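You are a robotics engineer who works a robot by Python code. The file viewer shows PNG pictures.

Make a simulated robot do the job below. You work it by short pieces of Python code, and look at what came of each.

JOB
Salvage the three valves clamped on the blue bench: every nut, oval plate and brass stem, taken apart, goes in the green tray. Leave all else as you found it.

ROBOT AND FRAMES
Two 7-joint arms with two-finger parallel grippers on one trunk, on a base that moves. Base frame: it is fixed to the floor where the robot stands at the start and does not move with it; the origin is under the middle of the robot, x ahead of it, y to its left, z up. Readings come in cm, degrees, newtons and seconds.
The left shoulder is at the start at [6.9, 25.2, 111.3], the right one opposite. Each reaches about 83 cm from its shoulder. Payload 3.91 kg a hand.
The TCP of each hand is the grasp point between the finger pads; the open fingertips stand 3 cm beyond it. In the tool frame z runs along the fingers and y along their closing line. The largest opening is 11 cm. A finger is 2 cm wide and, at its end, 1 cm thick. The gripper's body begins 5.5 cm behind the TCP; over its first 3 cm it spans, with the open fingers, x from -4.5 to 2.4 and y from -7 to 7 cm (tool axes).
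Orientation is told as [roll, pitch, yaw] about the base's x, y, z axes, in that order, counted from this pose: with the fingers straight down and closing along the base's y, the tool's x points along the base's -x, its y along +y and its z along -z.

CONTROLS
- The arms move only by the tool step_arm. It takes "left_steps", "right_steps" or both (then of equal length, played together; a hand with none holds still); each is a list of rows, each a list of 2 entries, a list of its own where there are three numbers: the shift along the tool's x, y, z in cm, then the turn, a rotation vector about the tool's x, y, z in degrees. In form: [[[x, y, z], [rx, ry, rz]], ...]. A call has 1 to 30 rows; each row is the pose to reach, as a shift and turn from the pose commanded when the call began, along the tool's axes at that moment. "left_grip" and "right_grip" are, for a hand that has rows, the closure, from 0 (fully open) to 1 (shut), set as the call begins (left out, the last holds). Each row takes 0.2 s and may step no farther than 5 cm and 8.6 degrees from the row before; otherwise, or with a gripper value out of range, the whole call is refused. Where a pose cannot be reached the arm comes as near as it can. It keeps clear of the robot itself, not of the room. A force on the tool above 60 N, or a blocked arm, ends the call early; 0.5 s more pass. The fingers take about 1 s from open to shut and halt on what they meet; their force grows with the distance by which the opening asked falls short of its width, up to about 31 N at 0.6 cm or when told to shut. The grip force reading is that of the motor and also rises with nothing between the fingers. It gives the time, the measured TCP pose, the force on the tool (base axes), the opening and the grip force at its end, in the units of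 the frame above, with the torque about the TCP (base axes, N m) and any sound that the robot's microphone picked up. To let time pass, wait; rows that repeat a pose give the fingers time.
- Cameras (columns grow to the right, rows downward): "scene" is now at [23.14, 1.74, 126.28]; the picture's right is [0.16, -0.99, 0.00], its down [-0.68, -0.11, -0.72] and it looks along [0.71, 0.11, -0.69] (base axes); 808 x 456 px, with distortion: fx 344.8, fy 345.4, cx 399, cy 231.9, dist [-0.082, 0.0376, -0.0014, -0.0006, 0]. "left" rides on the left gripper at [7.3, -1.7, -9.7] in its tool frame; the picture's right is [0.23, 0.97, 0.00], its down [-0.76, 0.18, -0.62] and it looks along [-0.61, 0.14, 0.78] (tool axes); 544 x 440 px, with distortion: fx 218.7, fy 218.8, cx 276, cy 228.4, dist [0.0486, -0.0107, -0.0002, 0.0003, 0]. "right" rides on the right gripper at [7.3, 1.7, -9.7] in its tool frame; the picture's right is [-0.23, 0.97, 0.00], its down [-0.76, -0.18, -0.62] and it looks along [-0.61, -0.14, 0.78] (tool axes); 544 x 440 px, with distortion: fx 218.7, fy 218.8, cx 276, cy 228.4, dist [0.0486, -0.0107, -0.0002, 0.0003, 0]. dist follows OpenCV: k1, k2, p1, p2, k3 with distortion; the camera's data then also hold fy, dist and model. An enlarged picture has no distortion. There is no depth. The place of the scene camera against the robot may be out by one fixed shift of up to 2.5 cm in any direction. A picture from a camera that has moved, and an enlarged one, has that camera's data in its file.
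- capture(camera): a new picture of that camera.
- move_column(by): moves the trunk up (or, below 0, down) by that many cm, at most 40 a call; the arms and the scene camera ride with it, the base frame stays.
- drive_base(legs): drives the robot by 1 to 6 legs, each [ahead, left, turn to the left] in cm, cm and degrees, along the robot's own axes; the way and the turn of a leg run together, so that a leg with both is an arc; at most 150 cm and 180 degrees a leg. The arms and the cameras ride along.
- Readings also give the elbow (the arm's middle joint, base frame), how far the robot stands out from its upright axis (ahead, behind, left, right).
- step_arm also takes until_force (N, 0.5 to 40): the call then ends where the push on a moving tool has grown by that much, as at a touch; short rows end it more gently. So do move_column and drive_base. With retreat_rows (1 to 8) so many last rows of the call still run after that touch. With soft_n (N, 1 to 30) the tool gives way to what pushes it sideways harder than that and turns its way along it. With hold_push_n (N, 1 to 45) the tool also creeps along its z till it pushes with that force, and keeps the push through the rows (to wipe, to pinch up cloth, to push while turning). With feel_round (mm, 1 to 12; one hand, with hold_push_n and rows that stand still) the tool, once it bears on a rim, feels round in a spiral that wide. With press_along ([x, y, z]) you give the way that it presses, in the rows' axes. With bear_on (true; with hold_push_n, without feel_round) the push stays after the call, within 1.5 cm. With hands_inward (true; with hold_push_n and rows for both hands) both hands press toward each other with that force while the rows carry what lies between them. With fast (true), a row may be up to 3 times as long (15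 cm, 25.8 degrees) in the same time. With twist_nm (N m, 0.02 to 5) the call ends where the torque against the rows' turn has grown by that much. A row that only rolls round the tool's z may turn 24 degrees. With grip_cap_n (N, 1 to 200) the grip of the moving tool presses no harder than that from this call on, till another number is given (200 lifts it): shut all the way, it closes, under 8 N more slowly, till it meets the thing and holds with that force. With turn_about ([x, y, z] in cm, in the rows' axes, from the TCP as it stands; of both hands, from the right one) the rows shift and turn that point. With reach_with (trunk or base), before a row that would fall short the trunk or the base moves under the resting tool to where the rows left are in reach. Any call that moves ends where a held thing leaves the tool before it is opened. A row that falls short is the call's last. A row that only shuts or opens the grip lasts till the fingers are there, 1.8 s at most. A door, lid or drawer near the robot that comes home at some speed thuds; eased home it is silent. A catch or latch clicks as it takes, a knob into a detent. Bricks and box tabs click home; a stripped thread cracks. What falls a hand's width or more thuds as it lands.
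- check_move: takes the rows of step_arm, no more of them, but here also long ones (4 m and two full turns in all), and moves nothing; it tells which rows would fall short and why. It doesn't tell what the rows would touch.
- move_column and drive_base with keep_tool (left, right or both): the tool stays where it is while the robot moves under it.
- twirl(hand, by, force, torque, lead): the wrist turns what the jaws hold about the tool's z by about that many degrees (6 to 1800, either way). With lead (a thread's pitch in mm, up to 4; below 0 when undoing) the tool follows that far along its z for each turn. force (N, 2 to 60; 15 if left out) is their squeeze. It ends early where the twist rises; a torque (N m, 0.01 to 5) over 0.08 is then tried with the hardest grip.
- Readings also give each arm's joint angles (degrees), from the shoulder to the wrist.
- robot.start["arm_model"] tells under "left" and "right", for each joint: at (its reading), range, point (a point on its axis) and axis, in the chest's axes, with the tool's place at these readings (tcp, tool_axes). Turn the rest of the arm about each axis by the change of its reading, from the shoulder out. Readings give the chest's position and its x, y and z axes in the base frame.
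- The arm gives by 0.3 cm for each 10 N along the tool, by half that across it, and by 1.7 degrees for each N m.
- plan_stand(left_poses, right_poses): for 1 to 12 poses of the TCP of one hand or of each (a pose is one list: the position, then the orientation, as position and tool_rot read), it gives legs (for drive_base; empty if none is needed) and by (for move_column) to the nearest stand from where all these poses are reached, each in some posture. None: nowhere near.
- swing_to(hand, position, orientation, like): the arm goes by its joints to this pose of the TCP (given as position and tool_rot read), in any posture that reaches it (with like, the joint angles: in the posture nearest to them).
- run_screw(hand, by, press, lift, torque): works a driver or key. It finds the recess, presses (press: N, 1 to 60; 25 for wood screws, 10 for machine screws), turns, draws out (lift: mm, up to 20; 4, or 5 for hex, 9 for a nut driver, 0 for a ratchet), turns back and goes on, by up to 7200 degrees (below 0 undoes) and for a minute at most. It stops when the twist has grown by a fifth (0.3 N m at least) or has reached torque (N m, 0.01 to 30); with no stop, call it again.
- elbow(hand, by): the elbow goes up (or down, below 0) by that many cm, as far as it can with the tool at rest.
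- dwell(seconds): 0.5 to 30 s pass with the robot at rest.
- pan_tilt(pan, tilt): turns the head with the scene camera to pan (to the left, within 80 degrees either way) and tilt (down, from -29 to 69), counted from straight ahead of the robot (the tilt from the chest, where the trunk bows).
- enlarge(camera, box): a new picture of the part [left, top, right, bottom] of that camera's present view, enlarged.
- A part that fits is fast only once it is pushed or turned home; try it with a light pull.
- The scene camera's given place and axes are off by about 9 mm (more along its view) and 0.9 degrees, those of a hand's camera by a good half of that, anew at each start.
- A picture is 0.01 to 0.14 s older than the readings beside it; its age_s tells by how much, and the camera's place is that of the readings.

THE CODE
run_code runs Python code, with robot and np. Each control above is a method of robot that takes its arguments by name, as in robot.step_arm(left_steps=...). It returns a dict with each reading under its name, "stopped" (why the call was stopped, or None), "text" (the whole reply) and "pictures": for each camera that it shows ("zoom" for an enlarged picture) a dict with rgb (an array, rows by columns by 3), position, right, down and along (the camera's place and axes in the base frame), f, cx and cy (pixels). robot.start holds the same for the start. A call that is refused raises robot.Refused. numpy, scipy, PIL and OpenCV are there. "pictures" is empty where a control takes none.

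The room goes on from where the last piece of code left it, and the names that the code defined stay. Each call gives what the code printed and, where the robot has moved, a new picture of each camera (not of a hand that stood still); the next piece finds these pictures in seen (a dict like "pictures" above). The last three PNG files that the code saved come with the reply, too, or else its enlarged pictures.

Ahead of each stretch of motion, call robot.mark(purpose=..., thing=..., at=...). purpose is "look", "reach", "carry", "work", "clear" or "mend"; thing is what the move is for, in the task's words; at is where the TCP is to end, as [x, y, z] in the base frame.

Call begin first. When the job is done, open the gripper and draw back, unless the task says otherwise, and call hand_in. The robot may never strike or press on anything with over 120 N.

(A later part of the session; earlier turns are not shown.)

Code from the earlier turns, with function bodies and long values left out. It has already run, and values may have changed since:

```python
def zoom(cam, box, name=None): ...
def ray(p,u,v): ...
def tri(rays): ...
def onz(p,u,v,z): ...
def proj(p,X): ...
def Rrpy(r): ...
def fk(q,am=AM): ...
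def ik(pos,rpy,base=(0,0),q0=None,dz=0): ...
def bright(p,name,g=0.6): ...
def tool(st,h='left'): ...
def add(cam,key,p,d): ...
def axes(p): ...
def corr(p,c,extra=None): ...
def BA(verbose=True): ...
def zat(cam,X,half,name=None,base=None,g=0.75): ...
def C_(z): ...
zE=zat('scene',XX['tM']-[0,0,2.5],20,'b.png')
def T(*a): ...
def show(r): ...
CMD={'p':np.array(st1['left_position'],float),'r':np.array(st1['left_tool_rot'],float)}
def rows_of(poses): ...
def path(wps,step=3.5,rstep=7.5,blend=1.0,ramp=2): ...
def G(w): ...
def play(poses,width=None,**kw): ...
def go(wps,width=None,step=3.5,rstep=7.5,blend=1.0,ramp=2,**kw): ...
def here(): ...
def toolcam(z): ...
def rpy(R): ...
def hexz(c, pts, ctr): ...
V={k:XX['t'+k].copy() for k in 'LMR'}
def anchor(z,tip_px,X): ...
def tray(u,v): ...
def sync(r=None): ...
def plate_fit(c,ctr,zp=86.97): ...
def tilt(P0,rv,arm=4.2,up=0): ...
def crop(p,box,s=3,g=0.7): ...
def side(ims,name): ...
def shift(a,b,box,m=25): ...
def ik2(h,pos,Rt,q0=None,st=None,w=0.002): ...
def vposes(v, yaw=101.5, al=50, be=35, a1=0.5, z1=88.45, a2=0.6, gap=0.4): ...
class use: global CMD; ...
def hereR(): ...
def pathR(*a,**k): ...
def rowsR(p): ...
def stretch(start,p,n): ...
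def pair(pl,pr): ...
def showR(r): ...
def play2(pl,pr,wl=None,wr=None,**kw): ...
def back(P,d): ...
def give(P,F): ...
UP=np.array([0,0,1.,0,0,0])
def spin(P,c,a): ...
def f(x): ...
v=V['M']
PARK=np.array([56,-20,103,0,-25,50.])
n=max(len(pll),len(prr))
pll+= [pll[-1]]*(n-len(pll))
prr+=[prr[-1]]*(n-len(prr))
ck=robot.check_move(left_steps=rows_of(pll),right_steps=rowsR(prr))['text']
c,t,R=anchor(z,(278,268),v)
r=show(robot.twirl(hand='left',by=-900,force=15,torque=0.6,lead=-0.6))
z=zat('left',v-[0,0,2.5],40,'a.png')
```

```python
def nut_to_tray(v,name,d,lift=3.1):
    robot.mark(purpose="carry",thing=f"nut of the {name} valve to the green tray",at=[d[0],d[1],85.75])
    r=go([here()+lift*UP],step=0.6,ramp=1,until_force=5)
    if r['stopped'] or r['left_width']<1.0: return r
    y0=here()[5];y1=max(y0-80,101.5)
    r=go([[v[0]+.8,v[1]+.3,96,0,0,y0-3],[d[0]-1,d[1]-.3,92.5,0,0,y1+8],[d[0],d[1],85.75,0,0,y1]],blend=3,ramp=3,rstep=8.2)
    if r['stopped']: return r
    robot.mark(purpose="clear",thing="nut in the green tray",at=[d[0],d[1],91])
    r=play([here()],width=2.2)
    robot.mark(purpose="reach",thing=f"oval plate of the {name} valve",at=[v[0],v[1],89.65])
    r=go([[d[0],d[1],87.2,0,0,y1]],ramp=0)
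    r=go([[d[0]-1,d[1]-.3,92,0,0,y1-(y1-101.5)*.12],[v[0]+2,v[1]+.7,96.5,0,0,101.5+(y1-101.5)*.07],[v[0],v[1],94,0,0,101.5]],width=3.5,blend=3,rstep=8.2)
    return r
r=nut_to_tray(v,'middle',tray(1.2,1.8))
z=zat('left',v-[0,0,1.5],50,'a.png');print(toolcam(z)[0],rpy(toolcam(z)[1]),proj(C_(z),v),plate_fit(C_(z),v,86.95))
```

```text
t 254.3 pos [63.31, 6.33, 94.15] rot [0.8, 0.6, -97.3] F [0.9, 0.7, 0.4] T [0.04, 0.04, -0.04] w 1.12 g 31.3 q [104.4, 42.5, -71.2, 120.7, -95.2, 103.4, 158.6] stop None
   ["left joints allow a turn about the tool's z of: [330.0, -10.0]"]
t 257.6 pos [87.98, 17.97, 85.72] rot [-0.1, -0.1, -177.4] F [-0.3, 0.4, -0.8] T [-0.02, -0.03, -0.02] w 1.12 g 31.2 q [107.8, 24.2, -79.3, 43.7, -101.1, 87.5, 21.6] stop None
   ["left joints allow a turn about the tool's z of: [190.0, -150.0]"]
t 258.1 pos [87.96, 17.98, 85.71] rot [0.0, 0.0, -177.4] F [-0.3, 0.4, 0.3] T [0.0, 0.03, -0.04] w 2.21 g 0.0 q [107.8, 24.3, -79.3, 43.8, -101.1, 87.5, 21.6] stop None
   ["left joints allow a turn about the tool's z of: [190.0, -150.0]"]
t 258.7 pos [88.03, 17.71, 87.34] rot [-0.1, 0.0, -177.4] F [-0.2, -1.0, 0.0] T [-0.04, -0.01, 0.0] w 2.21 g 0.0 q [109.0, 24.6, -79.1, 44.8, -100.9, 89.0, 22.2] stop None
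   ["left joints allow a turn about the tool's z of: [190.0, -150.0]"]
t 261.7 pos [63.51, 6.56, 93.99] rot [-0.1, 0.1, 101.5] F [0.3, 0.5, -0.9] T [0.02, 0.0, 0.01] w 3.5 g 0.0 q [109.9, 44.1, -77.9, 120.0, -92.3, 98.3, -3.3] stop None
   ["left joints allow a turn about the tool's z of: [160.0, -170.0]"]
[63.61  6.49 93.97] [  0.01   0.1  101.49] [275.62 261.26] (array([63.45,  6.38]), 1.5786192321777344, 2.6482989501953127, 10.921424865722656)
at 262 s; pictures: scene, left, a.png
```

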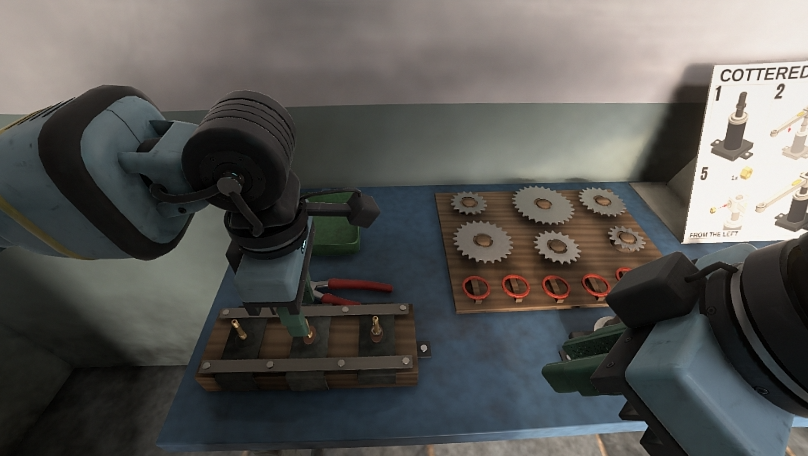

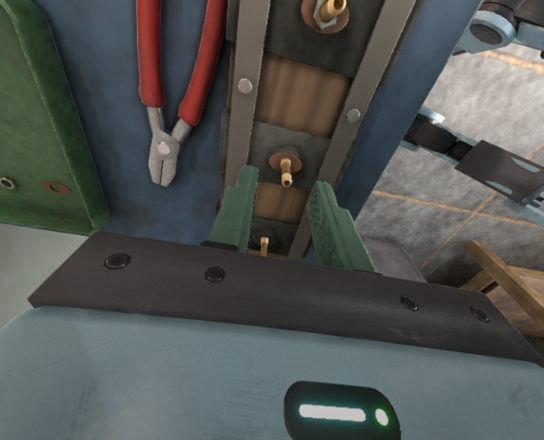

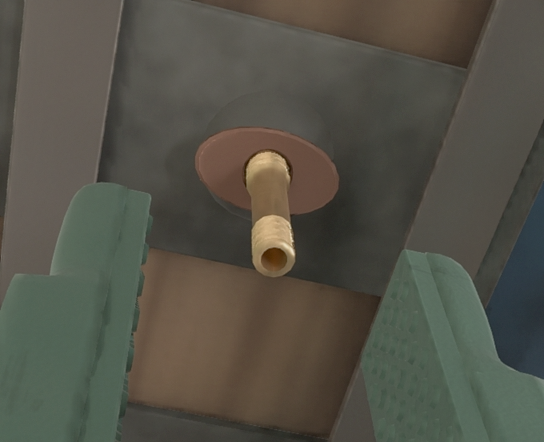

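```python
def plate_to_tray(v,name,d,z,tip):
    c,t,R=anchor(z,tip,v);print('tcp',t)
    CMD['p']=np.r_[0.75*t[:2]+0.25*CMD['p'][:2],(t[2]+CMD['p'][2])/2]
    yaw=here()[5]
    r=go([[v[0],v[1],92,0,0,yaw],[v[0],v[1],v[2]-0.6,0,0,yaw]],step=1.2,ramp=1)
    r=play([here()],width=0,grip_cap_n=10)
    if not 2.4<r['left_width']<2.8: return False
    robot.mark(purpose="carry",thing=f"oval plate of the {name} valve to the green tray",at=[d[0],d[1],85.65])
    r=go([here()+4.4*UP],step=0.5,ramp=1,until_force=8)
    if r['stopped'] or r['left_width']<2.3: return False
    r=go([[v[0]+2.3,v[1]+.8,95,0,0,yaw],[d[0],d[1],92,0,0,101.5],[d[0],d[1],85.65,0,0,101.5]],blend=3,ramp=3)
    if r['stopped']: return False
    zat('left',[d[0],d[1],82.5],70,'b.png')
    robot.mark(purpose="clear",thing="oval plate in the green tray",at=[d[0],d[1],91])
    r=play([here()],width=3.3,grip_cap_n=200)
    return True
d=tray(-2.9,2.2)
if plate_to_tray(v,'middle',d,z,(273.5,259.5)):
    robot.mark(purpose="reach",thing="brass stem of the middle valve",at=[v[0],v[1],90.1])
    r=go([[d[0],d[1],92,0,0,101.5],[v[0]+2,v[1]+.8,96.5,0,0,101.5],[v[0],v[1],94,0,0,101.5]],blend=3)
    z=zat('left',v-[0,0,1.5],50,'a.png');print(toolcam(z)[0],proj(C_(z),v))
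```

```text
tcp [63.57  6.51 93.97]
t 263.2 pos [63.28, 6.58, 89.78] rot [-0.1, 0.0, 101.6] F [-0.4, 0.3, 1.0] T [0.01, 0.01, -0.01] w 3.5 g 0.1 q [106.3, 44.6, -81.7, 119.9, -97.5, 93.9, -3.9] stop None
   ["left joints allow a turn about the tool's z of: [160.0, -180.0]"]
t 264.5 pos [63.26, 6.57, 89.78] rot [0.2, 0.0, 101.7] F [-0.4, 0.5, 0.0] T [-0.07, 0.02, 0.04] w 2.57 g 8.5 q [106.2, 44.5, -81.7, 119.7, -97.3, 94.1, -4.0] stop None
   ["left joints allow a turn about the tool's z of: [160.0, -180.0]"]
t 266.8 pos [63.35, 6.47, 94.17] rot [0.1, 0.0, 101.7] F [0.4, 0.6, -0.2] T [-0.02, 0.0, -0.04] w 2.57 g 9.2 q [110.2, 44.1, -78.2, 120.1, -91.9, 98.1, -3.1] stop None
   ["left joints allow a turn about the tool's z of: [160.0, -170.0]"]
t 269.6 pos [84.06, 17.46, 85.58] rot [0.1, 0.0, 101.7] F [-0.5, -0.1, 0.1] T [0.01, 0.0, 0.03] w 2.57 g 8.9 q [106.0, 33.2, -80.1, 63.4, -100.4, 88.3, -48.9] stop None
   ["left joints allow a turn about the tool's z of: [120.0, -220.0]"]
t 270.1 pos [84.06, 17.47, 85.57] rot [0.1, 0.0, 101.7] F [0.0, -0.1, 0.4] T [0.0, -0.01, 0.01] w 3.28 g 0.1 q [106.0, 33.2, -80.1, 63.4, -100.5, 88.3, -48.9] stop None
   ["left joints allow a turn about the tool's z of: [120.0, -220.0]"]
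t 272.8 pos [63.47, 6.42, 93.88] rot [0.1, 0.0, 101.7] F [0.6, 0.1, -0.5] T [0.01, 0.01, 0.01] w 3.28 g 0.1 q [110.4, 44.0, -78.8, 119.9, -92.0, 97.8, -3.1] stop None
   ["left joints allow a turn about the tool's z of: [160.0, -170.0]"]
[63.4   6.27 93.95] [274.34 262.2 ]
at 273 s; pictures: scene, b.png, a.png
```

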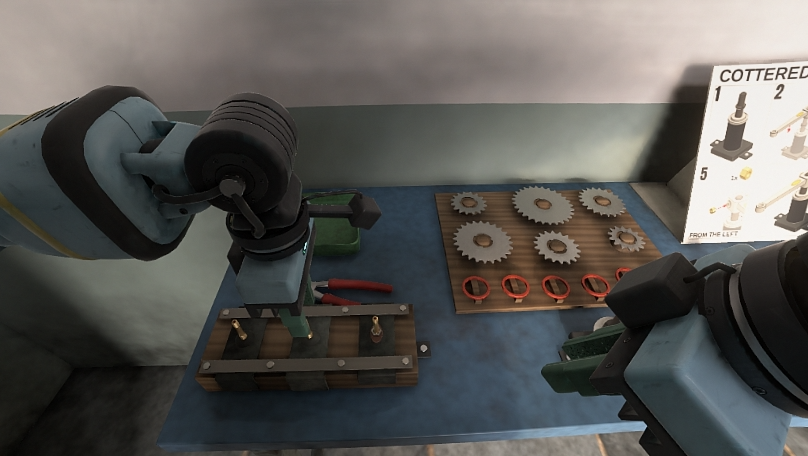

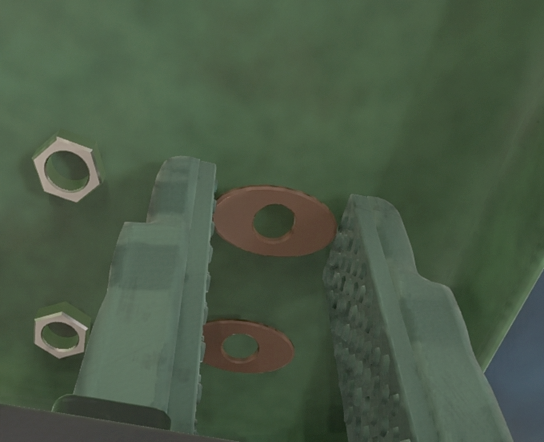

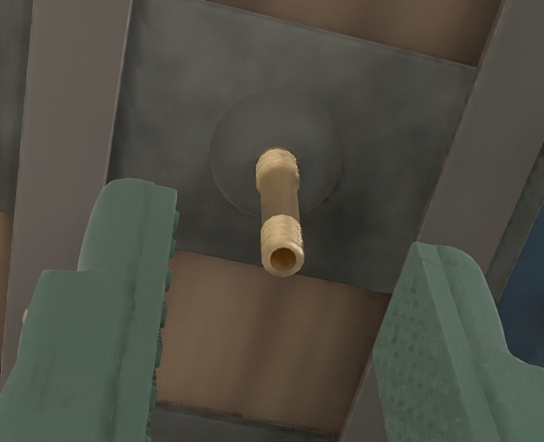

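```python
c,t,R=anchor(z,(283.5,259.5),v);print('tcp',t)
CMD['p']=np.r_[0.6*t[:2]+0.4*CMD['p'][:2],93.95]
r=go([[v[0],v[1],90.1,0,0,101.5]],width=1.8,step=1.2,ramp=1)
r=play([here()],width=0)
robot.mark(purpose="work",thing="pull the brass stem of the middle valve out of the rubber",at=[v[0],v[1],93])
for dz in (0.5,0.3,0.3):
    r=play([here()+dz*UP])
z=zat('left',v-[0,0,1.5],40,'a.png');z2=zat('scene',v-[0,0,2.5],20,'b.png')
```

```text
tcp [63.51  6.37 93.95]
t 274.2 pos [63.35, 6.45, 90.04] rot [0.1, 0.0, 101.7] F [0.0, -0.2, 0.2] T [0.0, -0.02, 0.0] w 1.78 g 0.2 q [106.3, 44.3, -81.1, 120.0, -97.2, 94.7, -3.6] stop None
   ["left joints allow a turn about the tool's z of: [170.0, -180.0]"]
t 274.8 pos [63.38, 6.46, 90.04] rot [0.1, 0.0, 101.7] F [1.8, 0.0, -0.3] T [0.0, -0.02, -0.03] w 0.59 g 30.8 q [106.3, 44.3, -81.1, 120.0, -97.2, 94.7, -3.6] stop None
   ["left joints allow a turn about the tool's z of: [170.0, -180.0]"]
t 275.3 pos [63.39, 6.46, 90.04] rot [0.2, 0.0, 101.7] F [0.5, -1.2, -14.1] T [0.0, -0.08, 0.02] w 0.59 g 30.9 q [106.3, 44.3, -81.1, 120.0, -97.0, 94.7, -3.6] stop None
   ["left joints allow a turn about the tool's z of: [170.0, -180.0]"]
t 275.8 pos [63.29, 6.45, 90.3] rot [0.1, 0.0, 101.7] F [2.1, -1.1, -16.9] T [0.04, -0.06, 0.03] w 0.59 g 30.6 q [106.5, 44.3, -80.9, 120.2, -96.9, 94.9, -3.4] stop None
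   ["left joints allow a turn about the tool's z of: [170.0, -180.0]"]
t 276.3 pos [63.45, 6.57, 90.63] rot [0.2, 0.0, 101.7] F [0.2, -0.7, -16.4] T [-0.02, 0.0, -0.01] w 0.48 g 30.8 q [106.8, 44.3, -80.6, 120.1, -96.3, 95.3, -3.5] stop None
   ["left joints allow a turn about the tool's z of: [170.0, -180.0]"]
at 276 s; pictures: scene, left, a.png, b.png
```

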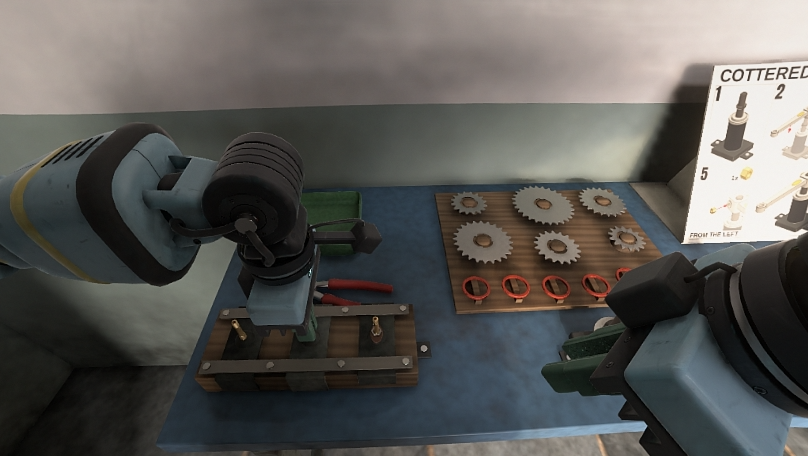

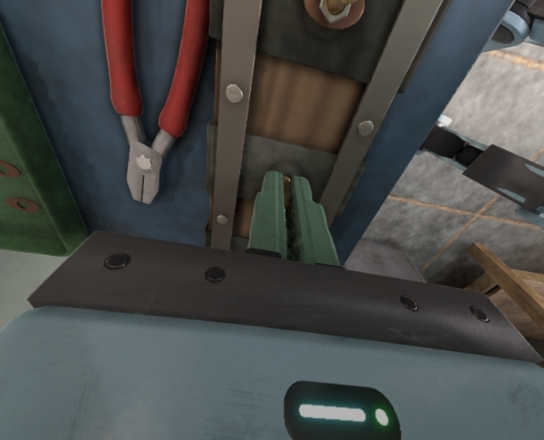

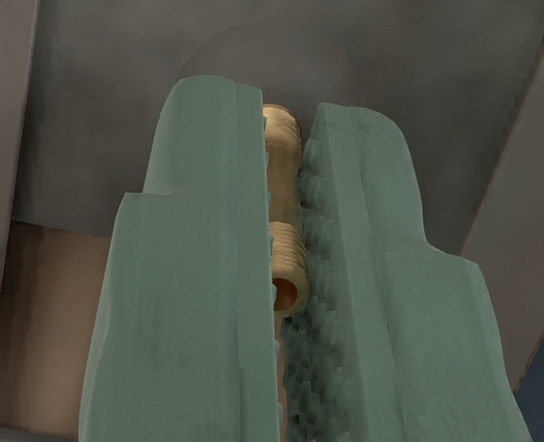

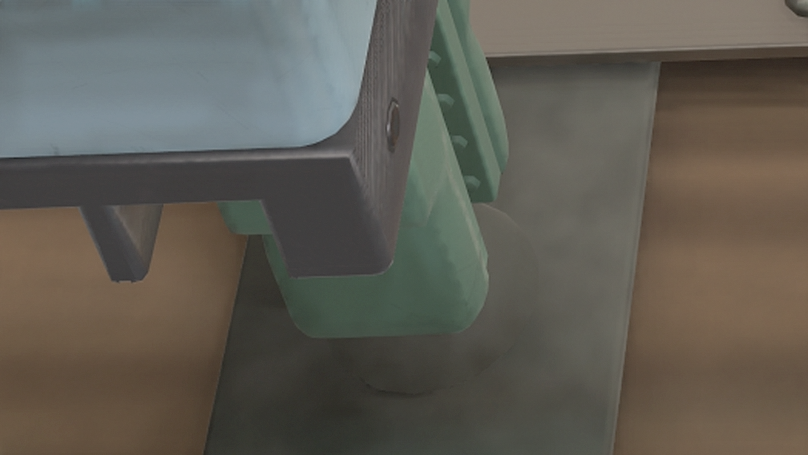

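```python
robot.mark(purpose="work",thing="twist the brass stem of the middle valve loose",at=[v[0],v[1],92])
ims=[]
def snap():
    z=zoom('left',[270,170,306,215]);ims.append(crop(z,(170,0,400,442),2,0.55))
r=play([here()-0.25*UP]);snap()
for k in range(4):
    r=go([here()+[0,0,0.08,0,0,38]],rstep=8,ramp=0)
    M=np.array(r['left_wrist_torque'])+np.cross((np.array(r['left_position'])-v)/100,r['left_contact_force']);print('     about stem',M)
    snap()
    if r['stopped']: break
side(ims[:3],'a.png');side(ims[2:],'b.png')
z2=zat('scene',v-[0,0,2.5],20)
side([crop(zE,(300,60,500,320)),crop(z2,(300,60,500,320))],'c.png')
```

```text
t 276.8 pos [63.44, 6.57, 90.64] rot [0.0, 0.0, 101.6] F [0.6, 2.4, -9.9] T [0.04, 0.01, -0.02] w 0.47 g 31.3 q [106.8, 44.4, -80.6, 120.3, -96.5, 95.3, -3.4] stop None
   ["left joints allow a turn about the tool's z of: [170.0, -180.0]"]
t 278.3 pos [63.29, 6.45, 90.77] rot [0.0, 0.1, 139.4] F [-0.6, -0.9, -7.6] T [0.0, 0.05, -0.05] w 0.48 g 30.8 q [106.5, 44.4, -79.6, 120.4, -96.4, 95.9, 34.4] stop None
   ["left joints allow a turn about the tool's z of: [200.0, -140.0]"]
     about stem [ 0.    0.04 -0.05]
t 279.7 pos [63.34, 6.46, 90.83] rot [0.0, 0.1, 177.8] F [-0.5, -1.7, -7.0] T [-0.1, -0.02, -0.08] w 0.47 g 30.9 q [104.8, 44.1, -77.4, 120.4, -97.0, 97.4, 72.6] stop None
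   ["left joints allow a turn about the tool's z of: [240.0, -100.0]"]
     about stem [-0.09 -0.03 -0.08]
t 281.0 pos [63.41, 6.57, 91.15] rot [0.0, -0.1, -144.4] F [-1.2, -1.7, -6.1] T [-0.08, 0.0, -0.04] w 0.47 g 30.8 q [104.0, 43.9, -76.5, 120.1, -97.1, 98.0, 110.2] stop None
   ["left joints allow a turn about the tool's z of: [280.0, -60.0]"]
     about stem [-0.07 -0.01 -0.04]
t 282.4 pos [63.35, 6.47, 91.04] rot [-0.1, 0.1, -106.5] F [-0.4, -0.1, -6.3] T [0.02, 0.04, 0.0] w 0.46 g 31.2 q [103.1, 43.6, -75.4, 120.0, -97.5, 99.0, 148.0] stop None
   ["left joints allow a turn about the tool's z of: [320.0, -20.0]"]
     about stem [0.02 0.03 0.  ]
at 282 s; pictures: scene, left, a.png, b.png, c.png
```

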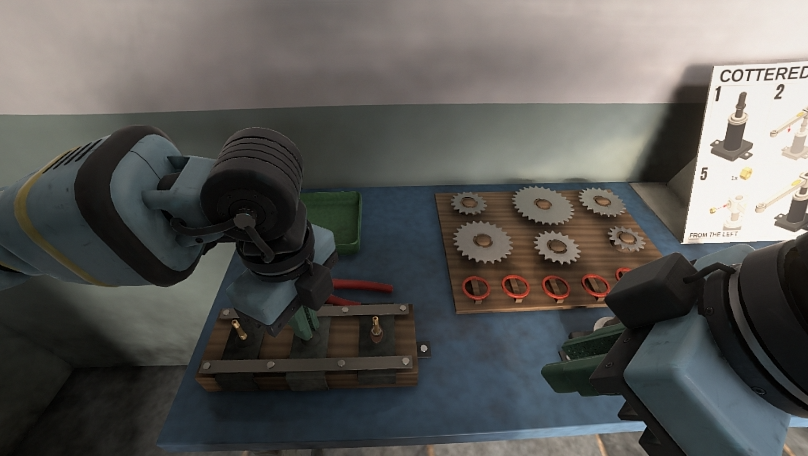

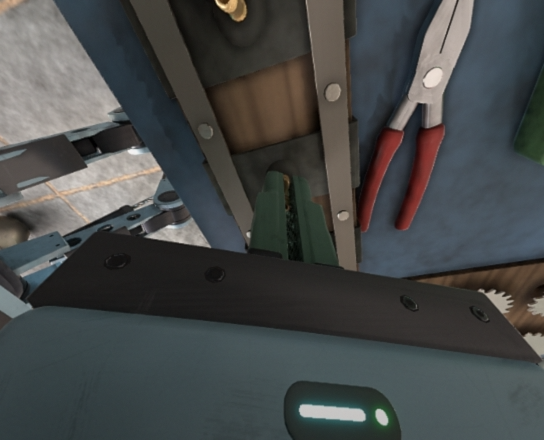

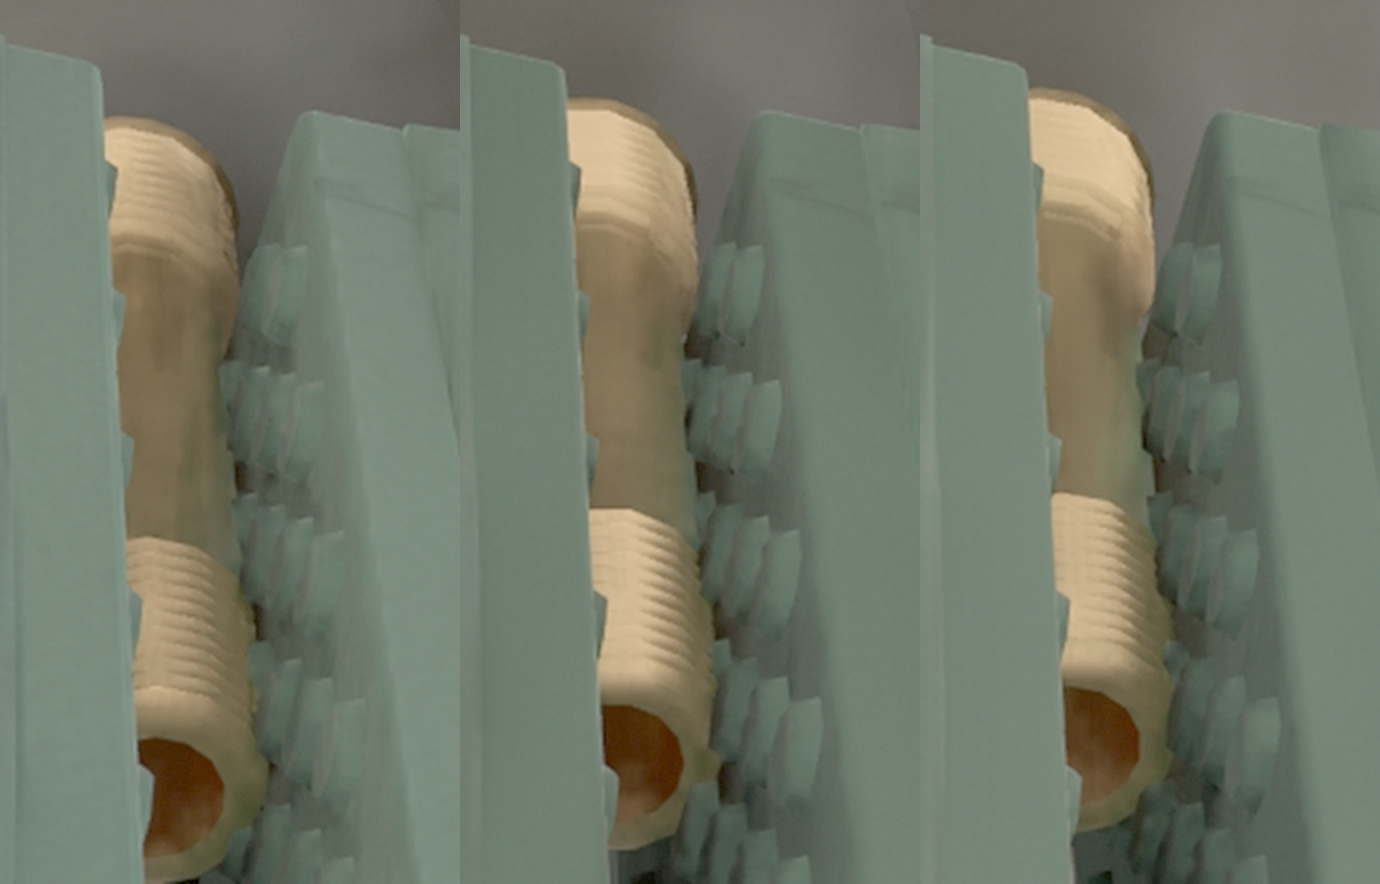

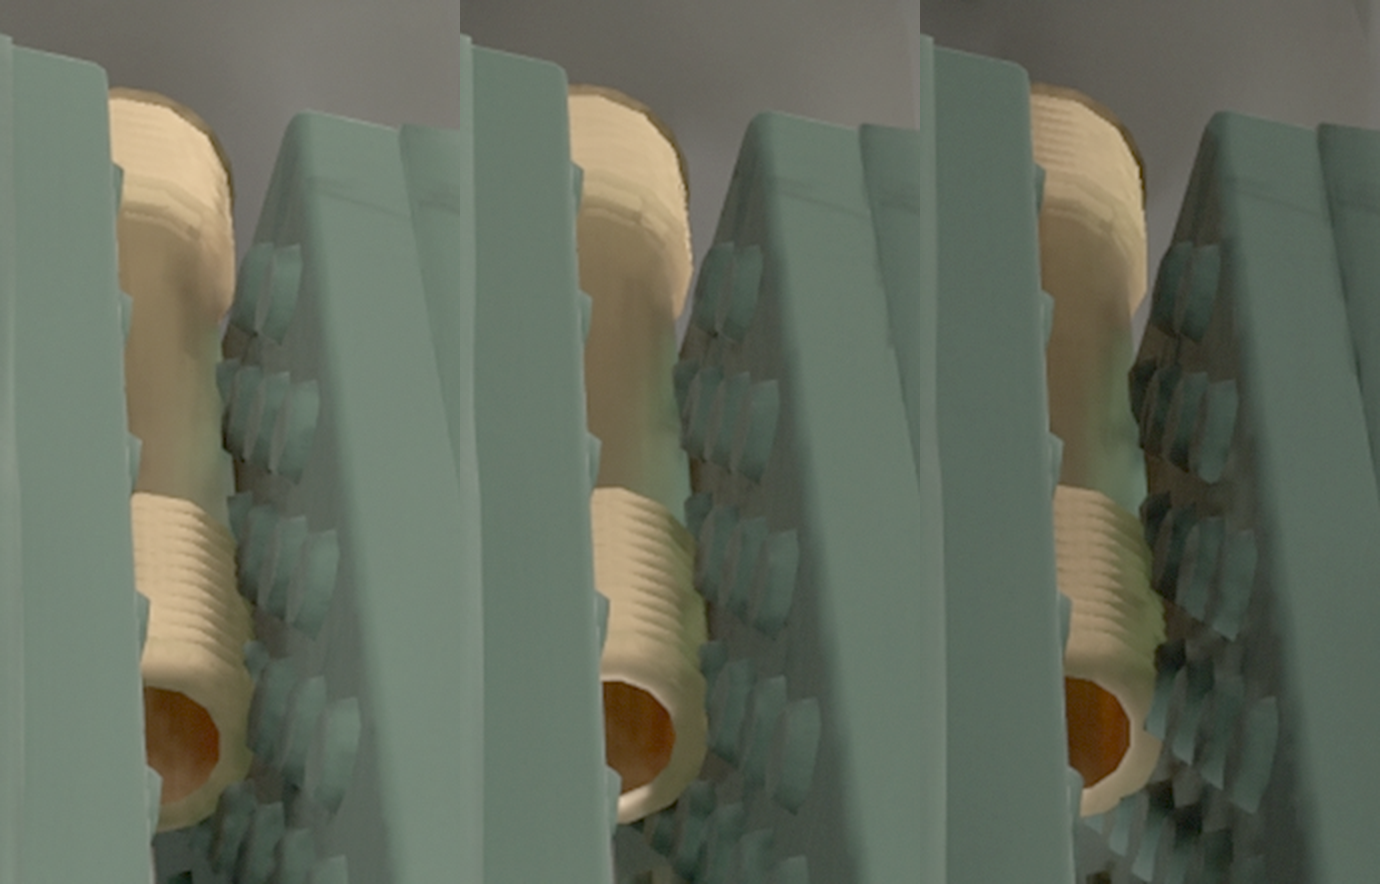

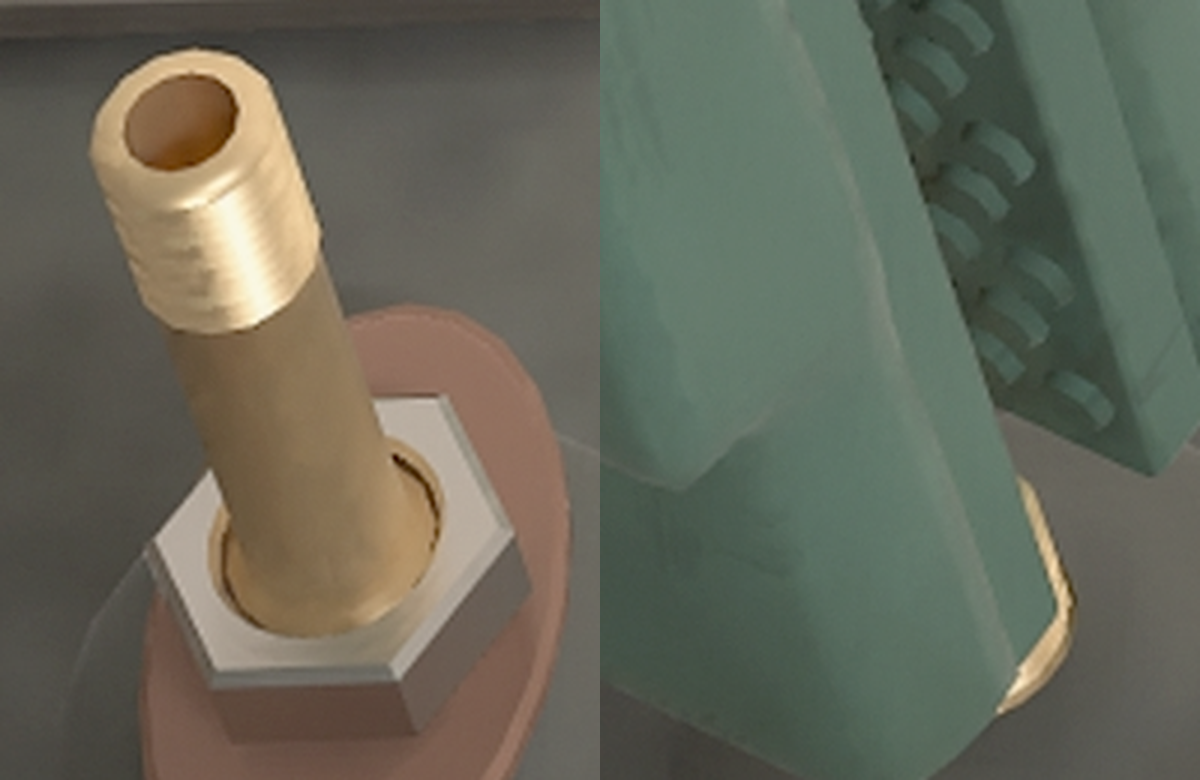

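```python
robot.mark(purpose="clear",thing="brass stem of the middle valve",at=[v[0],v[1],95])
r=play([here()-0.15*UP],width=2.0)
vm=v;v=V['R']
robot.mark(purpose="reach",thing="nut of the right valve",at=[v[0],v[1],90.1])
r=go([[vm[0],vm[1],95.5,0,0,228],[v[0],v[1],95.5,0,0,168],[v[0],v[1],94,0,0,161.5]],blend=1.2,rstep=8.2)
z=zat('left',v-[0,0,1.5],45,'a.png');print(toolcam(z)[0],rpy(toolcam(z)[1]),proj(C_(z),v))
z2=zat('scene',vm-[0,0,2.5],20)
side([crop(zE,(300,60,500,320)),crop(z2,(300,60,500,320))],'c.png')
zat('right',[63,6,85],60,'b.png')
```

```text
t 282.9 pos [63.33, 6.47, 91.26] rot [-0.1, 0.1, -106.4] F [0.7, 0.7, 0.4] T [-0.01, 0.0, 0.02] w 2.02 g 0.0 q [103.2, 43.6, -75.3, 120.0, -97.4, 99.0, 148.0] stop None
   ["left joints allow a turn about the tool's z of: [320.0, -20.0]"]
t 286.1 pos [64.99, -1.9, 94.01] rot [-0.3, -0.4, 161.5] F [0.0, -0.4, 0.0] T [0.02, -0.03, -0.01] w 2.02 g 0.0 q [111.5, 28.9, -79.9, 110.7, -93.2, 98.8, 62.7] stop None
   ["left joints allow a turn about the tool's z of: [230.0, -110.0]"]
[65.07 -1.92 93.91] [ -0.24  -0.35 161.43] [274.49 266.5 ]
at 286 s; pictures: scene, left, a.png, c.png, b.png
```

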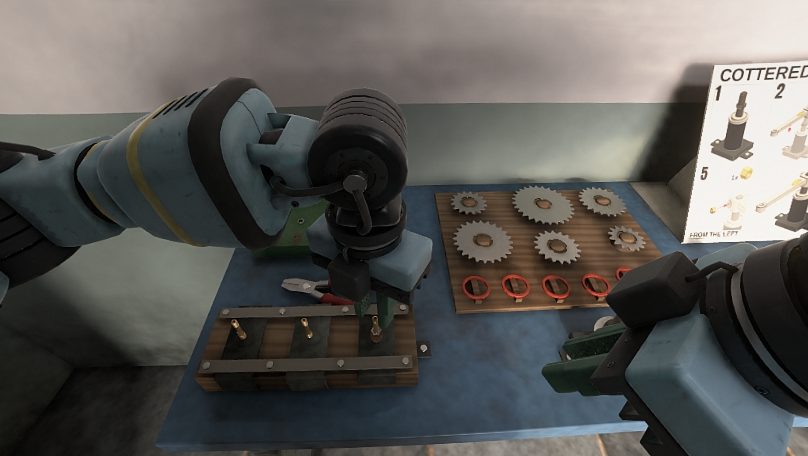

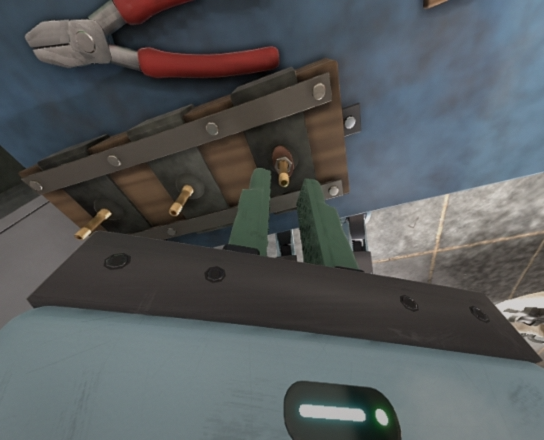

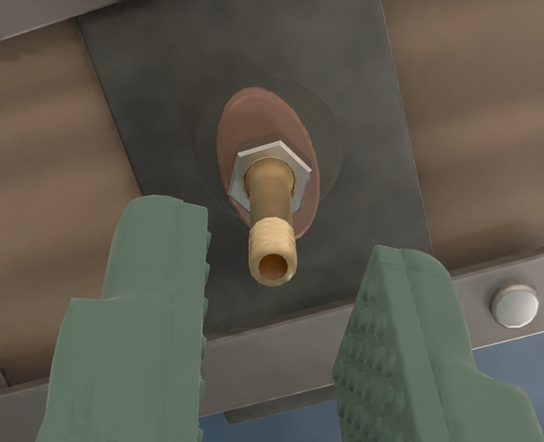

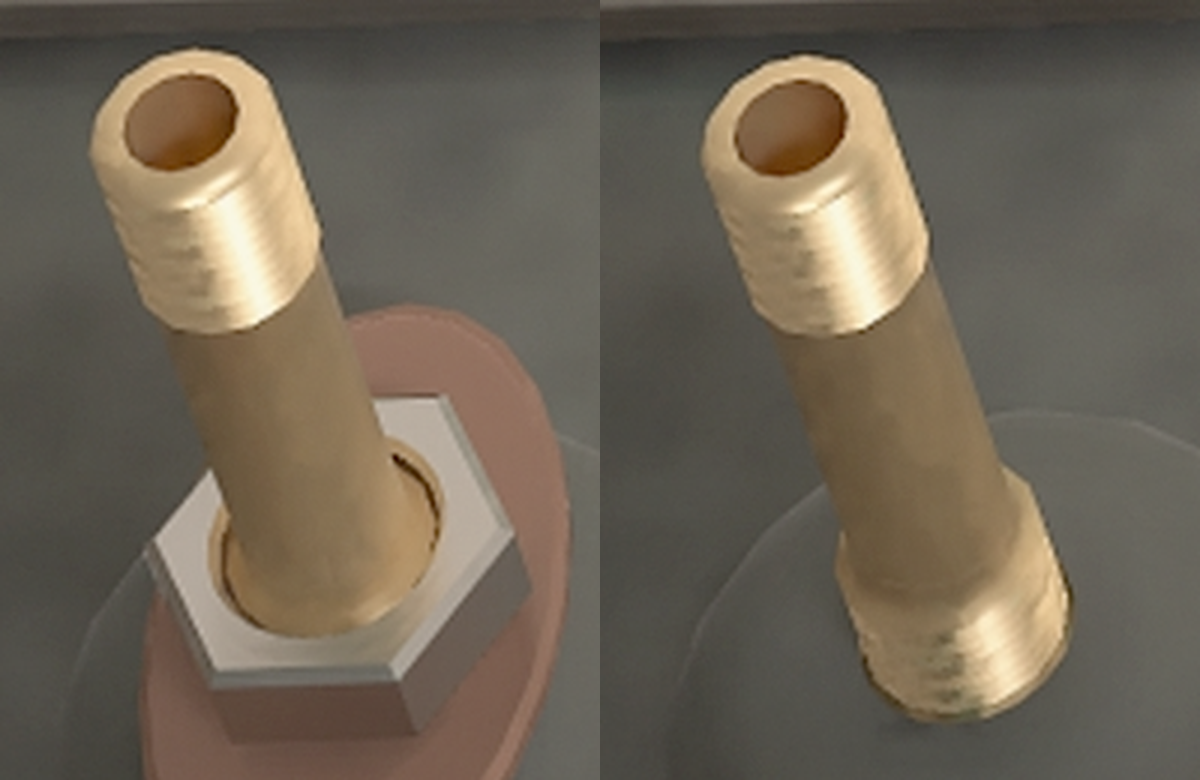

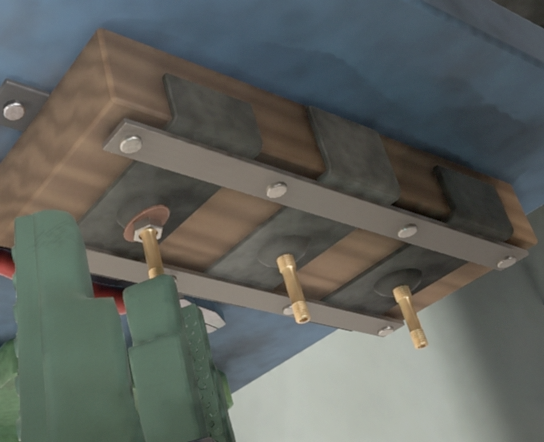

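```python
zR0=z
p=zoom('left',[15,0,150,95]);bright(p,'a.png',0.8)
p=zoom('scene',[275,268,335,302]);bright(p,'b.png',0.6)
```

```text
at 286 s; pictures: a.png, b.png
```

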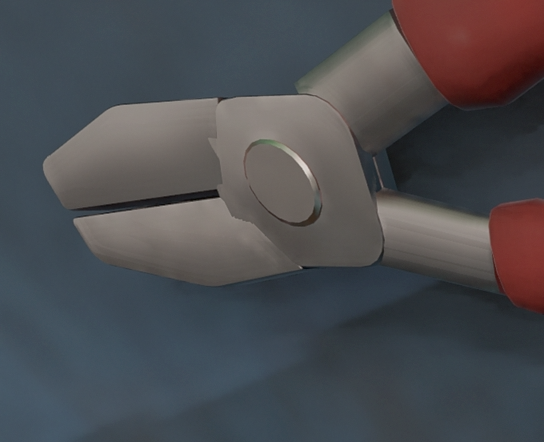

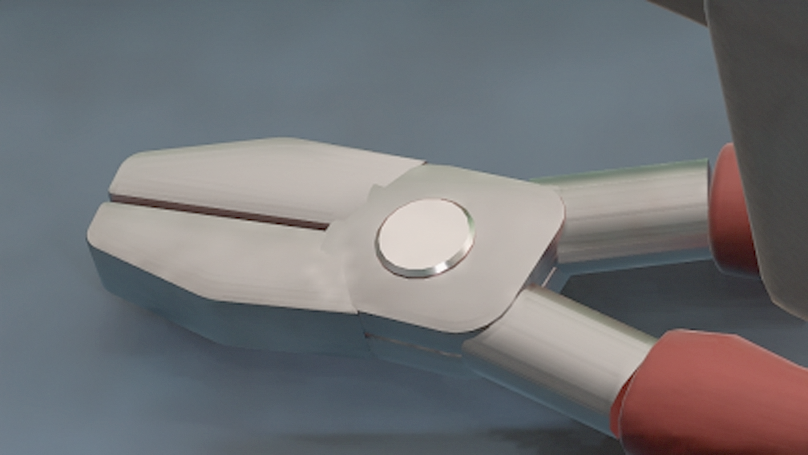

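```python
c,t,R=anchor(zR0,(273,267),v);print('tcp',t)
CMD['p']=np.r_[0.7*t[:2]+0.3*CMD['p'][:2],93.96];CMD['r']=np.array([-0.25,-0.35,161.5])
r=go([[v[0],v[1],92,0,0,161.5],[v[0],v[1],90.12,0,0,161.5]],step=1.2,ramp=1)
robot.mark(purpose="work",thing="unscrew the nut of the right valve",at=[v[0],v[1],90.4])
r=show(robot.twirl(hand='left',by=-1080,force=15,torque=0.6,lead=-0.5));sync(r)
z=zat('left',v-[0,0,2.5],40,'a.png');print(toolcam(z)[0],proj(C_(z),v))
z2=zat('right',v-[0,0,2.5],20,'b.png')
```

```text
tcp [65.08 -1.94 93.91]
t 287.4 pos [64.96, -1.83, 90.16] rot [0.1, 0.4, 161.5] F [-0.3, 0.0, -0.2] T [0.0, 0.01, -0.03] w 2.02 g 0.0 q [107.8, 29.5, -82.3, 111.0, -98.1, 95.5, 62.2] stop None
   ["left joints allow a turn about the tool's z of: [230.0, -110.0]"]
t 331.4 pos [65.1, -2.0, 90.5] rot [-0.1, 0.3, 163.0] F [-0.6, -0.2, -0.4] T [0.0, 0.01, 0.0] w 1.92 g 0.0 q [101.8, 28.2, -74.5, 111.1, -101.5, 101.8, 62.7] stop None
   ['fingers rolled: -1080.0', 'strokes: 8']
[65.09 -2.15 90.51] [276.26 341.27]
at 331 s; pictures: scene, left, a.png, b.png
```

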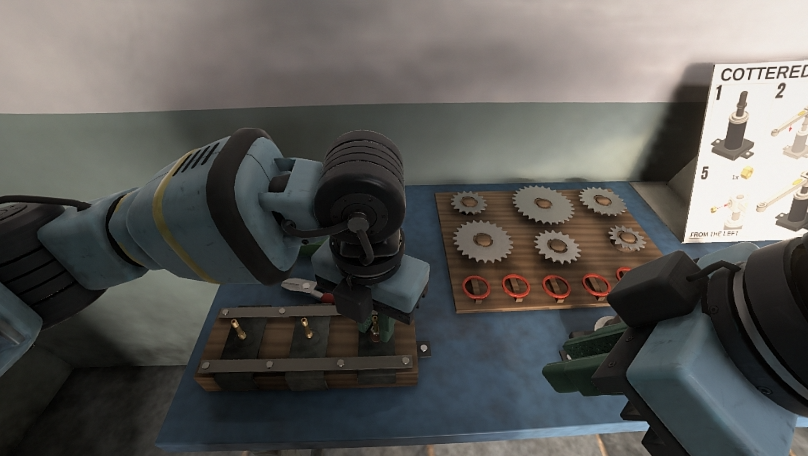

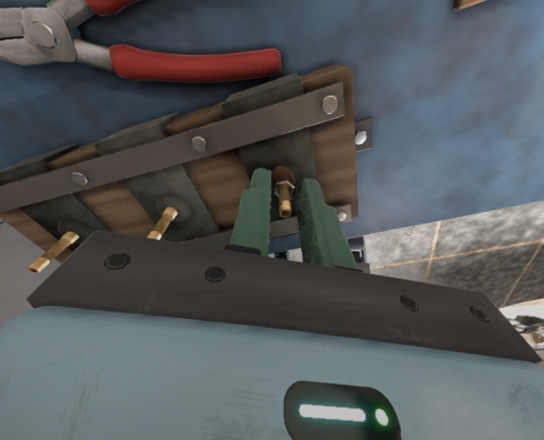

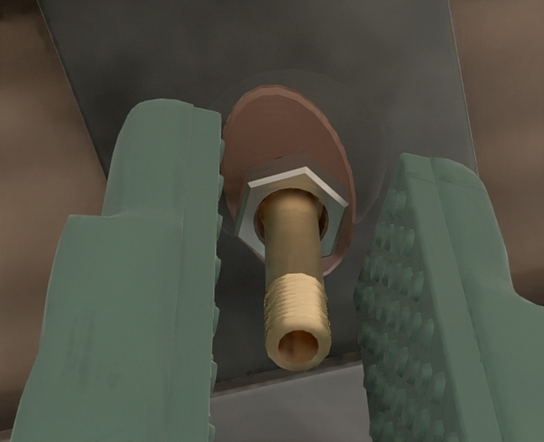

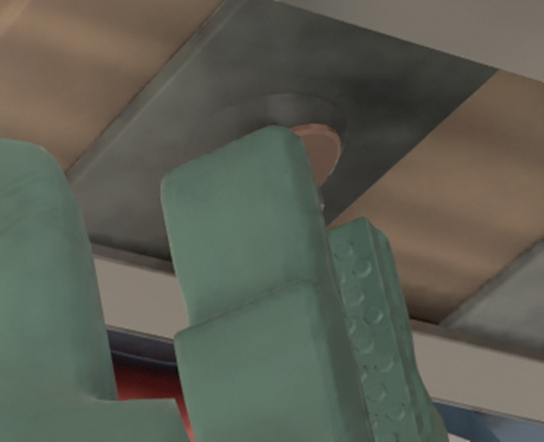

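```python
c,t,R=anchor(z,(299,347),v);print('tcp',t,hexz(c,[(247,182),(306,166),(348,204),(235,235),(330,255)],v))
CMD['p']=t.copy()
robot.mark(purpose="work",thing="pull the right valve's stem by its loosened nut",at=[v[0],v[1],92])
r=play([[v[0],v[1],90.1,0,0,162.5]])
r=play([here()],width=0)
z0=r['left_position'][2];prev=0
for dz in (0.45,0.25,0.25,0.25,0.25,0.2,0.2,0.15):
    r=play([here()+dz*UP]);F=-r['left_contact_force'][2]
    if r['stopped'] or F<prev+2 or F>52: break
    prev=F
z=zat('left',v-[0,0,2.5],40,'a.png');z2=zat('right',v-[0,0,2.5],20,'b.png')
```

```text
tcp [65.18 -1.92 90.51] (array([87.6 ,  0.69]), array([ 0.01, -0.  , -0.01,  0.01, -0.  ]))
t 331.8 pos [64.97, -1.93, 90.04] rot [0.1, -0.1, 162.4] F [-1.1, 0.0, 0.9] T [-0.02, 0.0, 0.01] w 1.92 g 0.0 q [103.0, 28.6, -76.6, 110.8, -100.6, 100.1, 62.3] stop None
   ["left joints allow a turn about the tool's z of: [230.0, -110.0]"]
t 332.4 pos [64.98, -1.91, 90.05] rot [0.1, -0.1, 162.5] F [0.1, 0.2, 0.3] T [0.01, 0.0, -0.02] w 1.12 g 30.7 q [103.0, 28.6, -76.5, 110.8, -100.6, 100.1, 62.3] stop None
   ["left joints allow a turn about the tool's z of: [230.0, -110.0]"]
t 332.9 pos [64.99, -1.91, 90.05] rot [0.2, -0.3, 162.5] F [0.8, -1.1, -8.4] T [-0.01, 0.02, 0.0] w 1.11 g 31.4 q [103.0, 28.6, -76.5, 110.8, -100.4, 100.3, 62.3] stop None
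   ["left joints allow a turn about the tool's z of: [230.0, -110.0]"]
t 333.2 pos [64.99, -1.91, 90.06] rot [0.2, -0.3, 162.5] F [0.2, -1.6, -15.4] T [-0.03, 0.03, 0.04] w 1.11 g 31.2 q [103.0, 28.6, -76.5, 110.8, -100.4, 100.3, 62.3] stop None
   ["left joints allow a turn about the tool's z of: [230.0, -110.0]"]
t 333.8 pos [64.99, -1.9, 90.46] rot [0.2, -0.3, 162.5] F [-1.9, -0.8, -15.3] T [-0.03, 0.07, 0.03] w 1.12 g 30.6 q [103.3, 28.6, -76.1, 110.9, -100.0, 100.6, 62.4] stop None
   ["left joints allow a turn about the tool's z of: [230.0, -110.0]"]
at 334 s; pictures: scene, left, a.png, b.png
```

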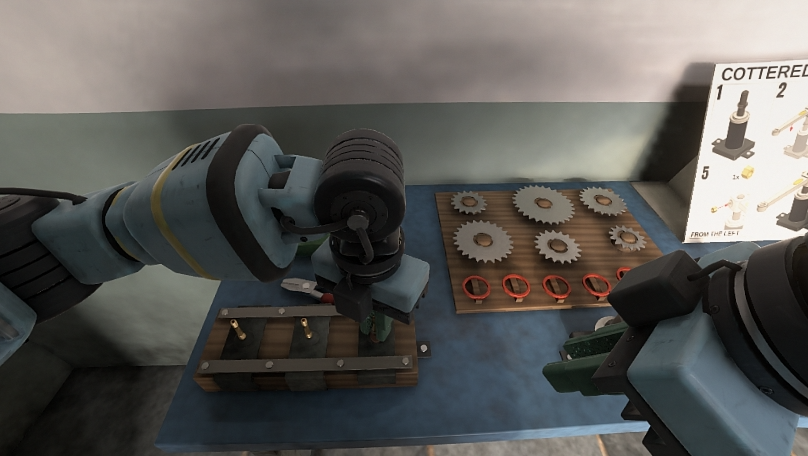

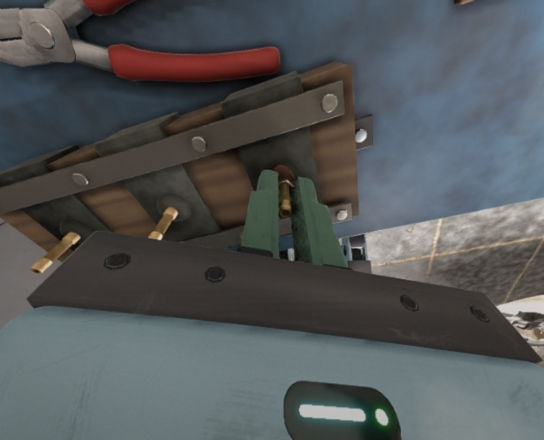

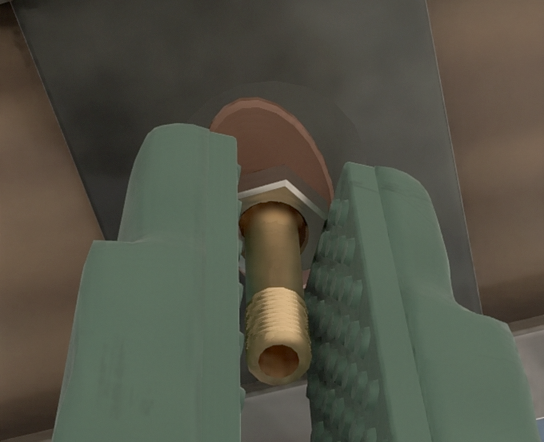

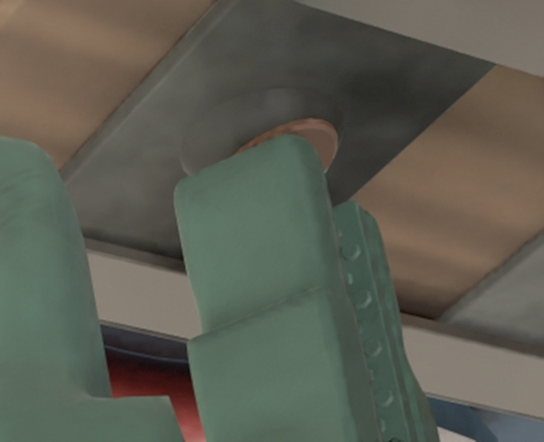

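```python
robot.mark(purpose="work",thing="unscrew the nut of the right valve",at=[v[0],v[1],90.9])
r=play([here()-0.5*UP])
r=play([here()-0.3*UP+[0.07,0,0,0,0,0]],width=1.9)
r=show(robot.twirl(hand='left',by=-1260,force=15,torque=0.6,lead=-0.6));sync(r)
z=zat('left',v-[0,0,2.5],40,'a.png');print(toolcam(z)[0],proj(C_(z),v))
```

```text
t 334.2 pos [64.97, -1.9, 90.47] rot [0.1, 0.0, 162.6] F [0.1, 1.1, -4.5] T [0.05, 0.0, 0.0] w 1.09 g 30.9 q [103.3, 28.6, -76.2, 110.9, -100.2, 100.5, 62.4] stop None
   ["left joints allow a turn about the tool's z of: [230.0, -110.0]"]
t 334.9 pos [64.97, -1.86, 90.16] rot [0.1, 0.0, 162.6] F [-1.2, 0.7, 0.4] T [0.0, 0.0, 0.04] w 1.88 g 0.1 q [103.1, 28.6, -76.4, 110.9, -100.6, 100.3, 62.4] stop None
   ["left joints allow a turn about the tool's z of: [230.0, -110.0]"]
t 367.8 pos [65.05, -1.88, 90.82] rot [0.6, 0.2, -107.1] F [0.1, 0.6, 0.9] T [0.02, 0.0, 0.02] w 1.14 g 12.7 q [97.8, 27.0, -69.7, 111.3, -104.3, 106.0, 152.0] stop it has come off its thread and is still held
   ['fingers rolled: -810.0', 'strokes: 6', 'stopped: it has come off its thread and is still held']
[65.16 -1.94 90.8 ] [280.97 337.96]
at 368 s; pictures: scene, left, a.png
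```

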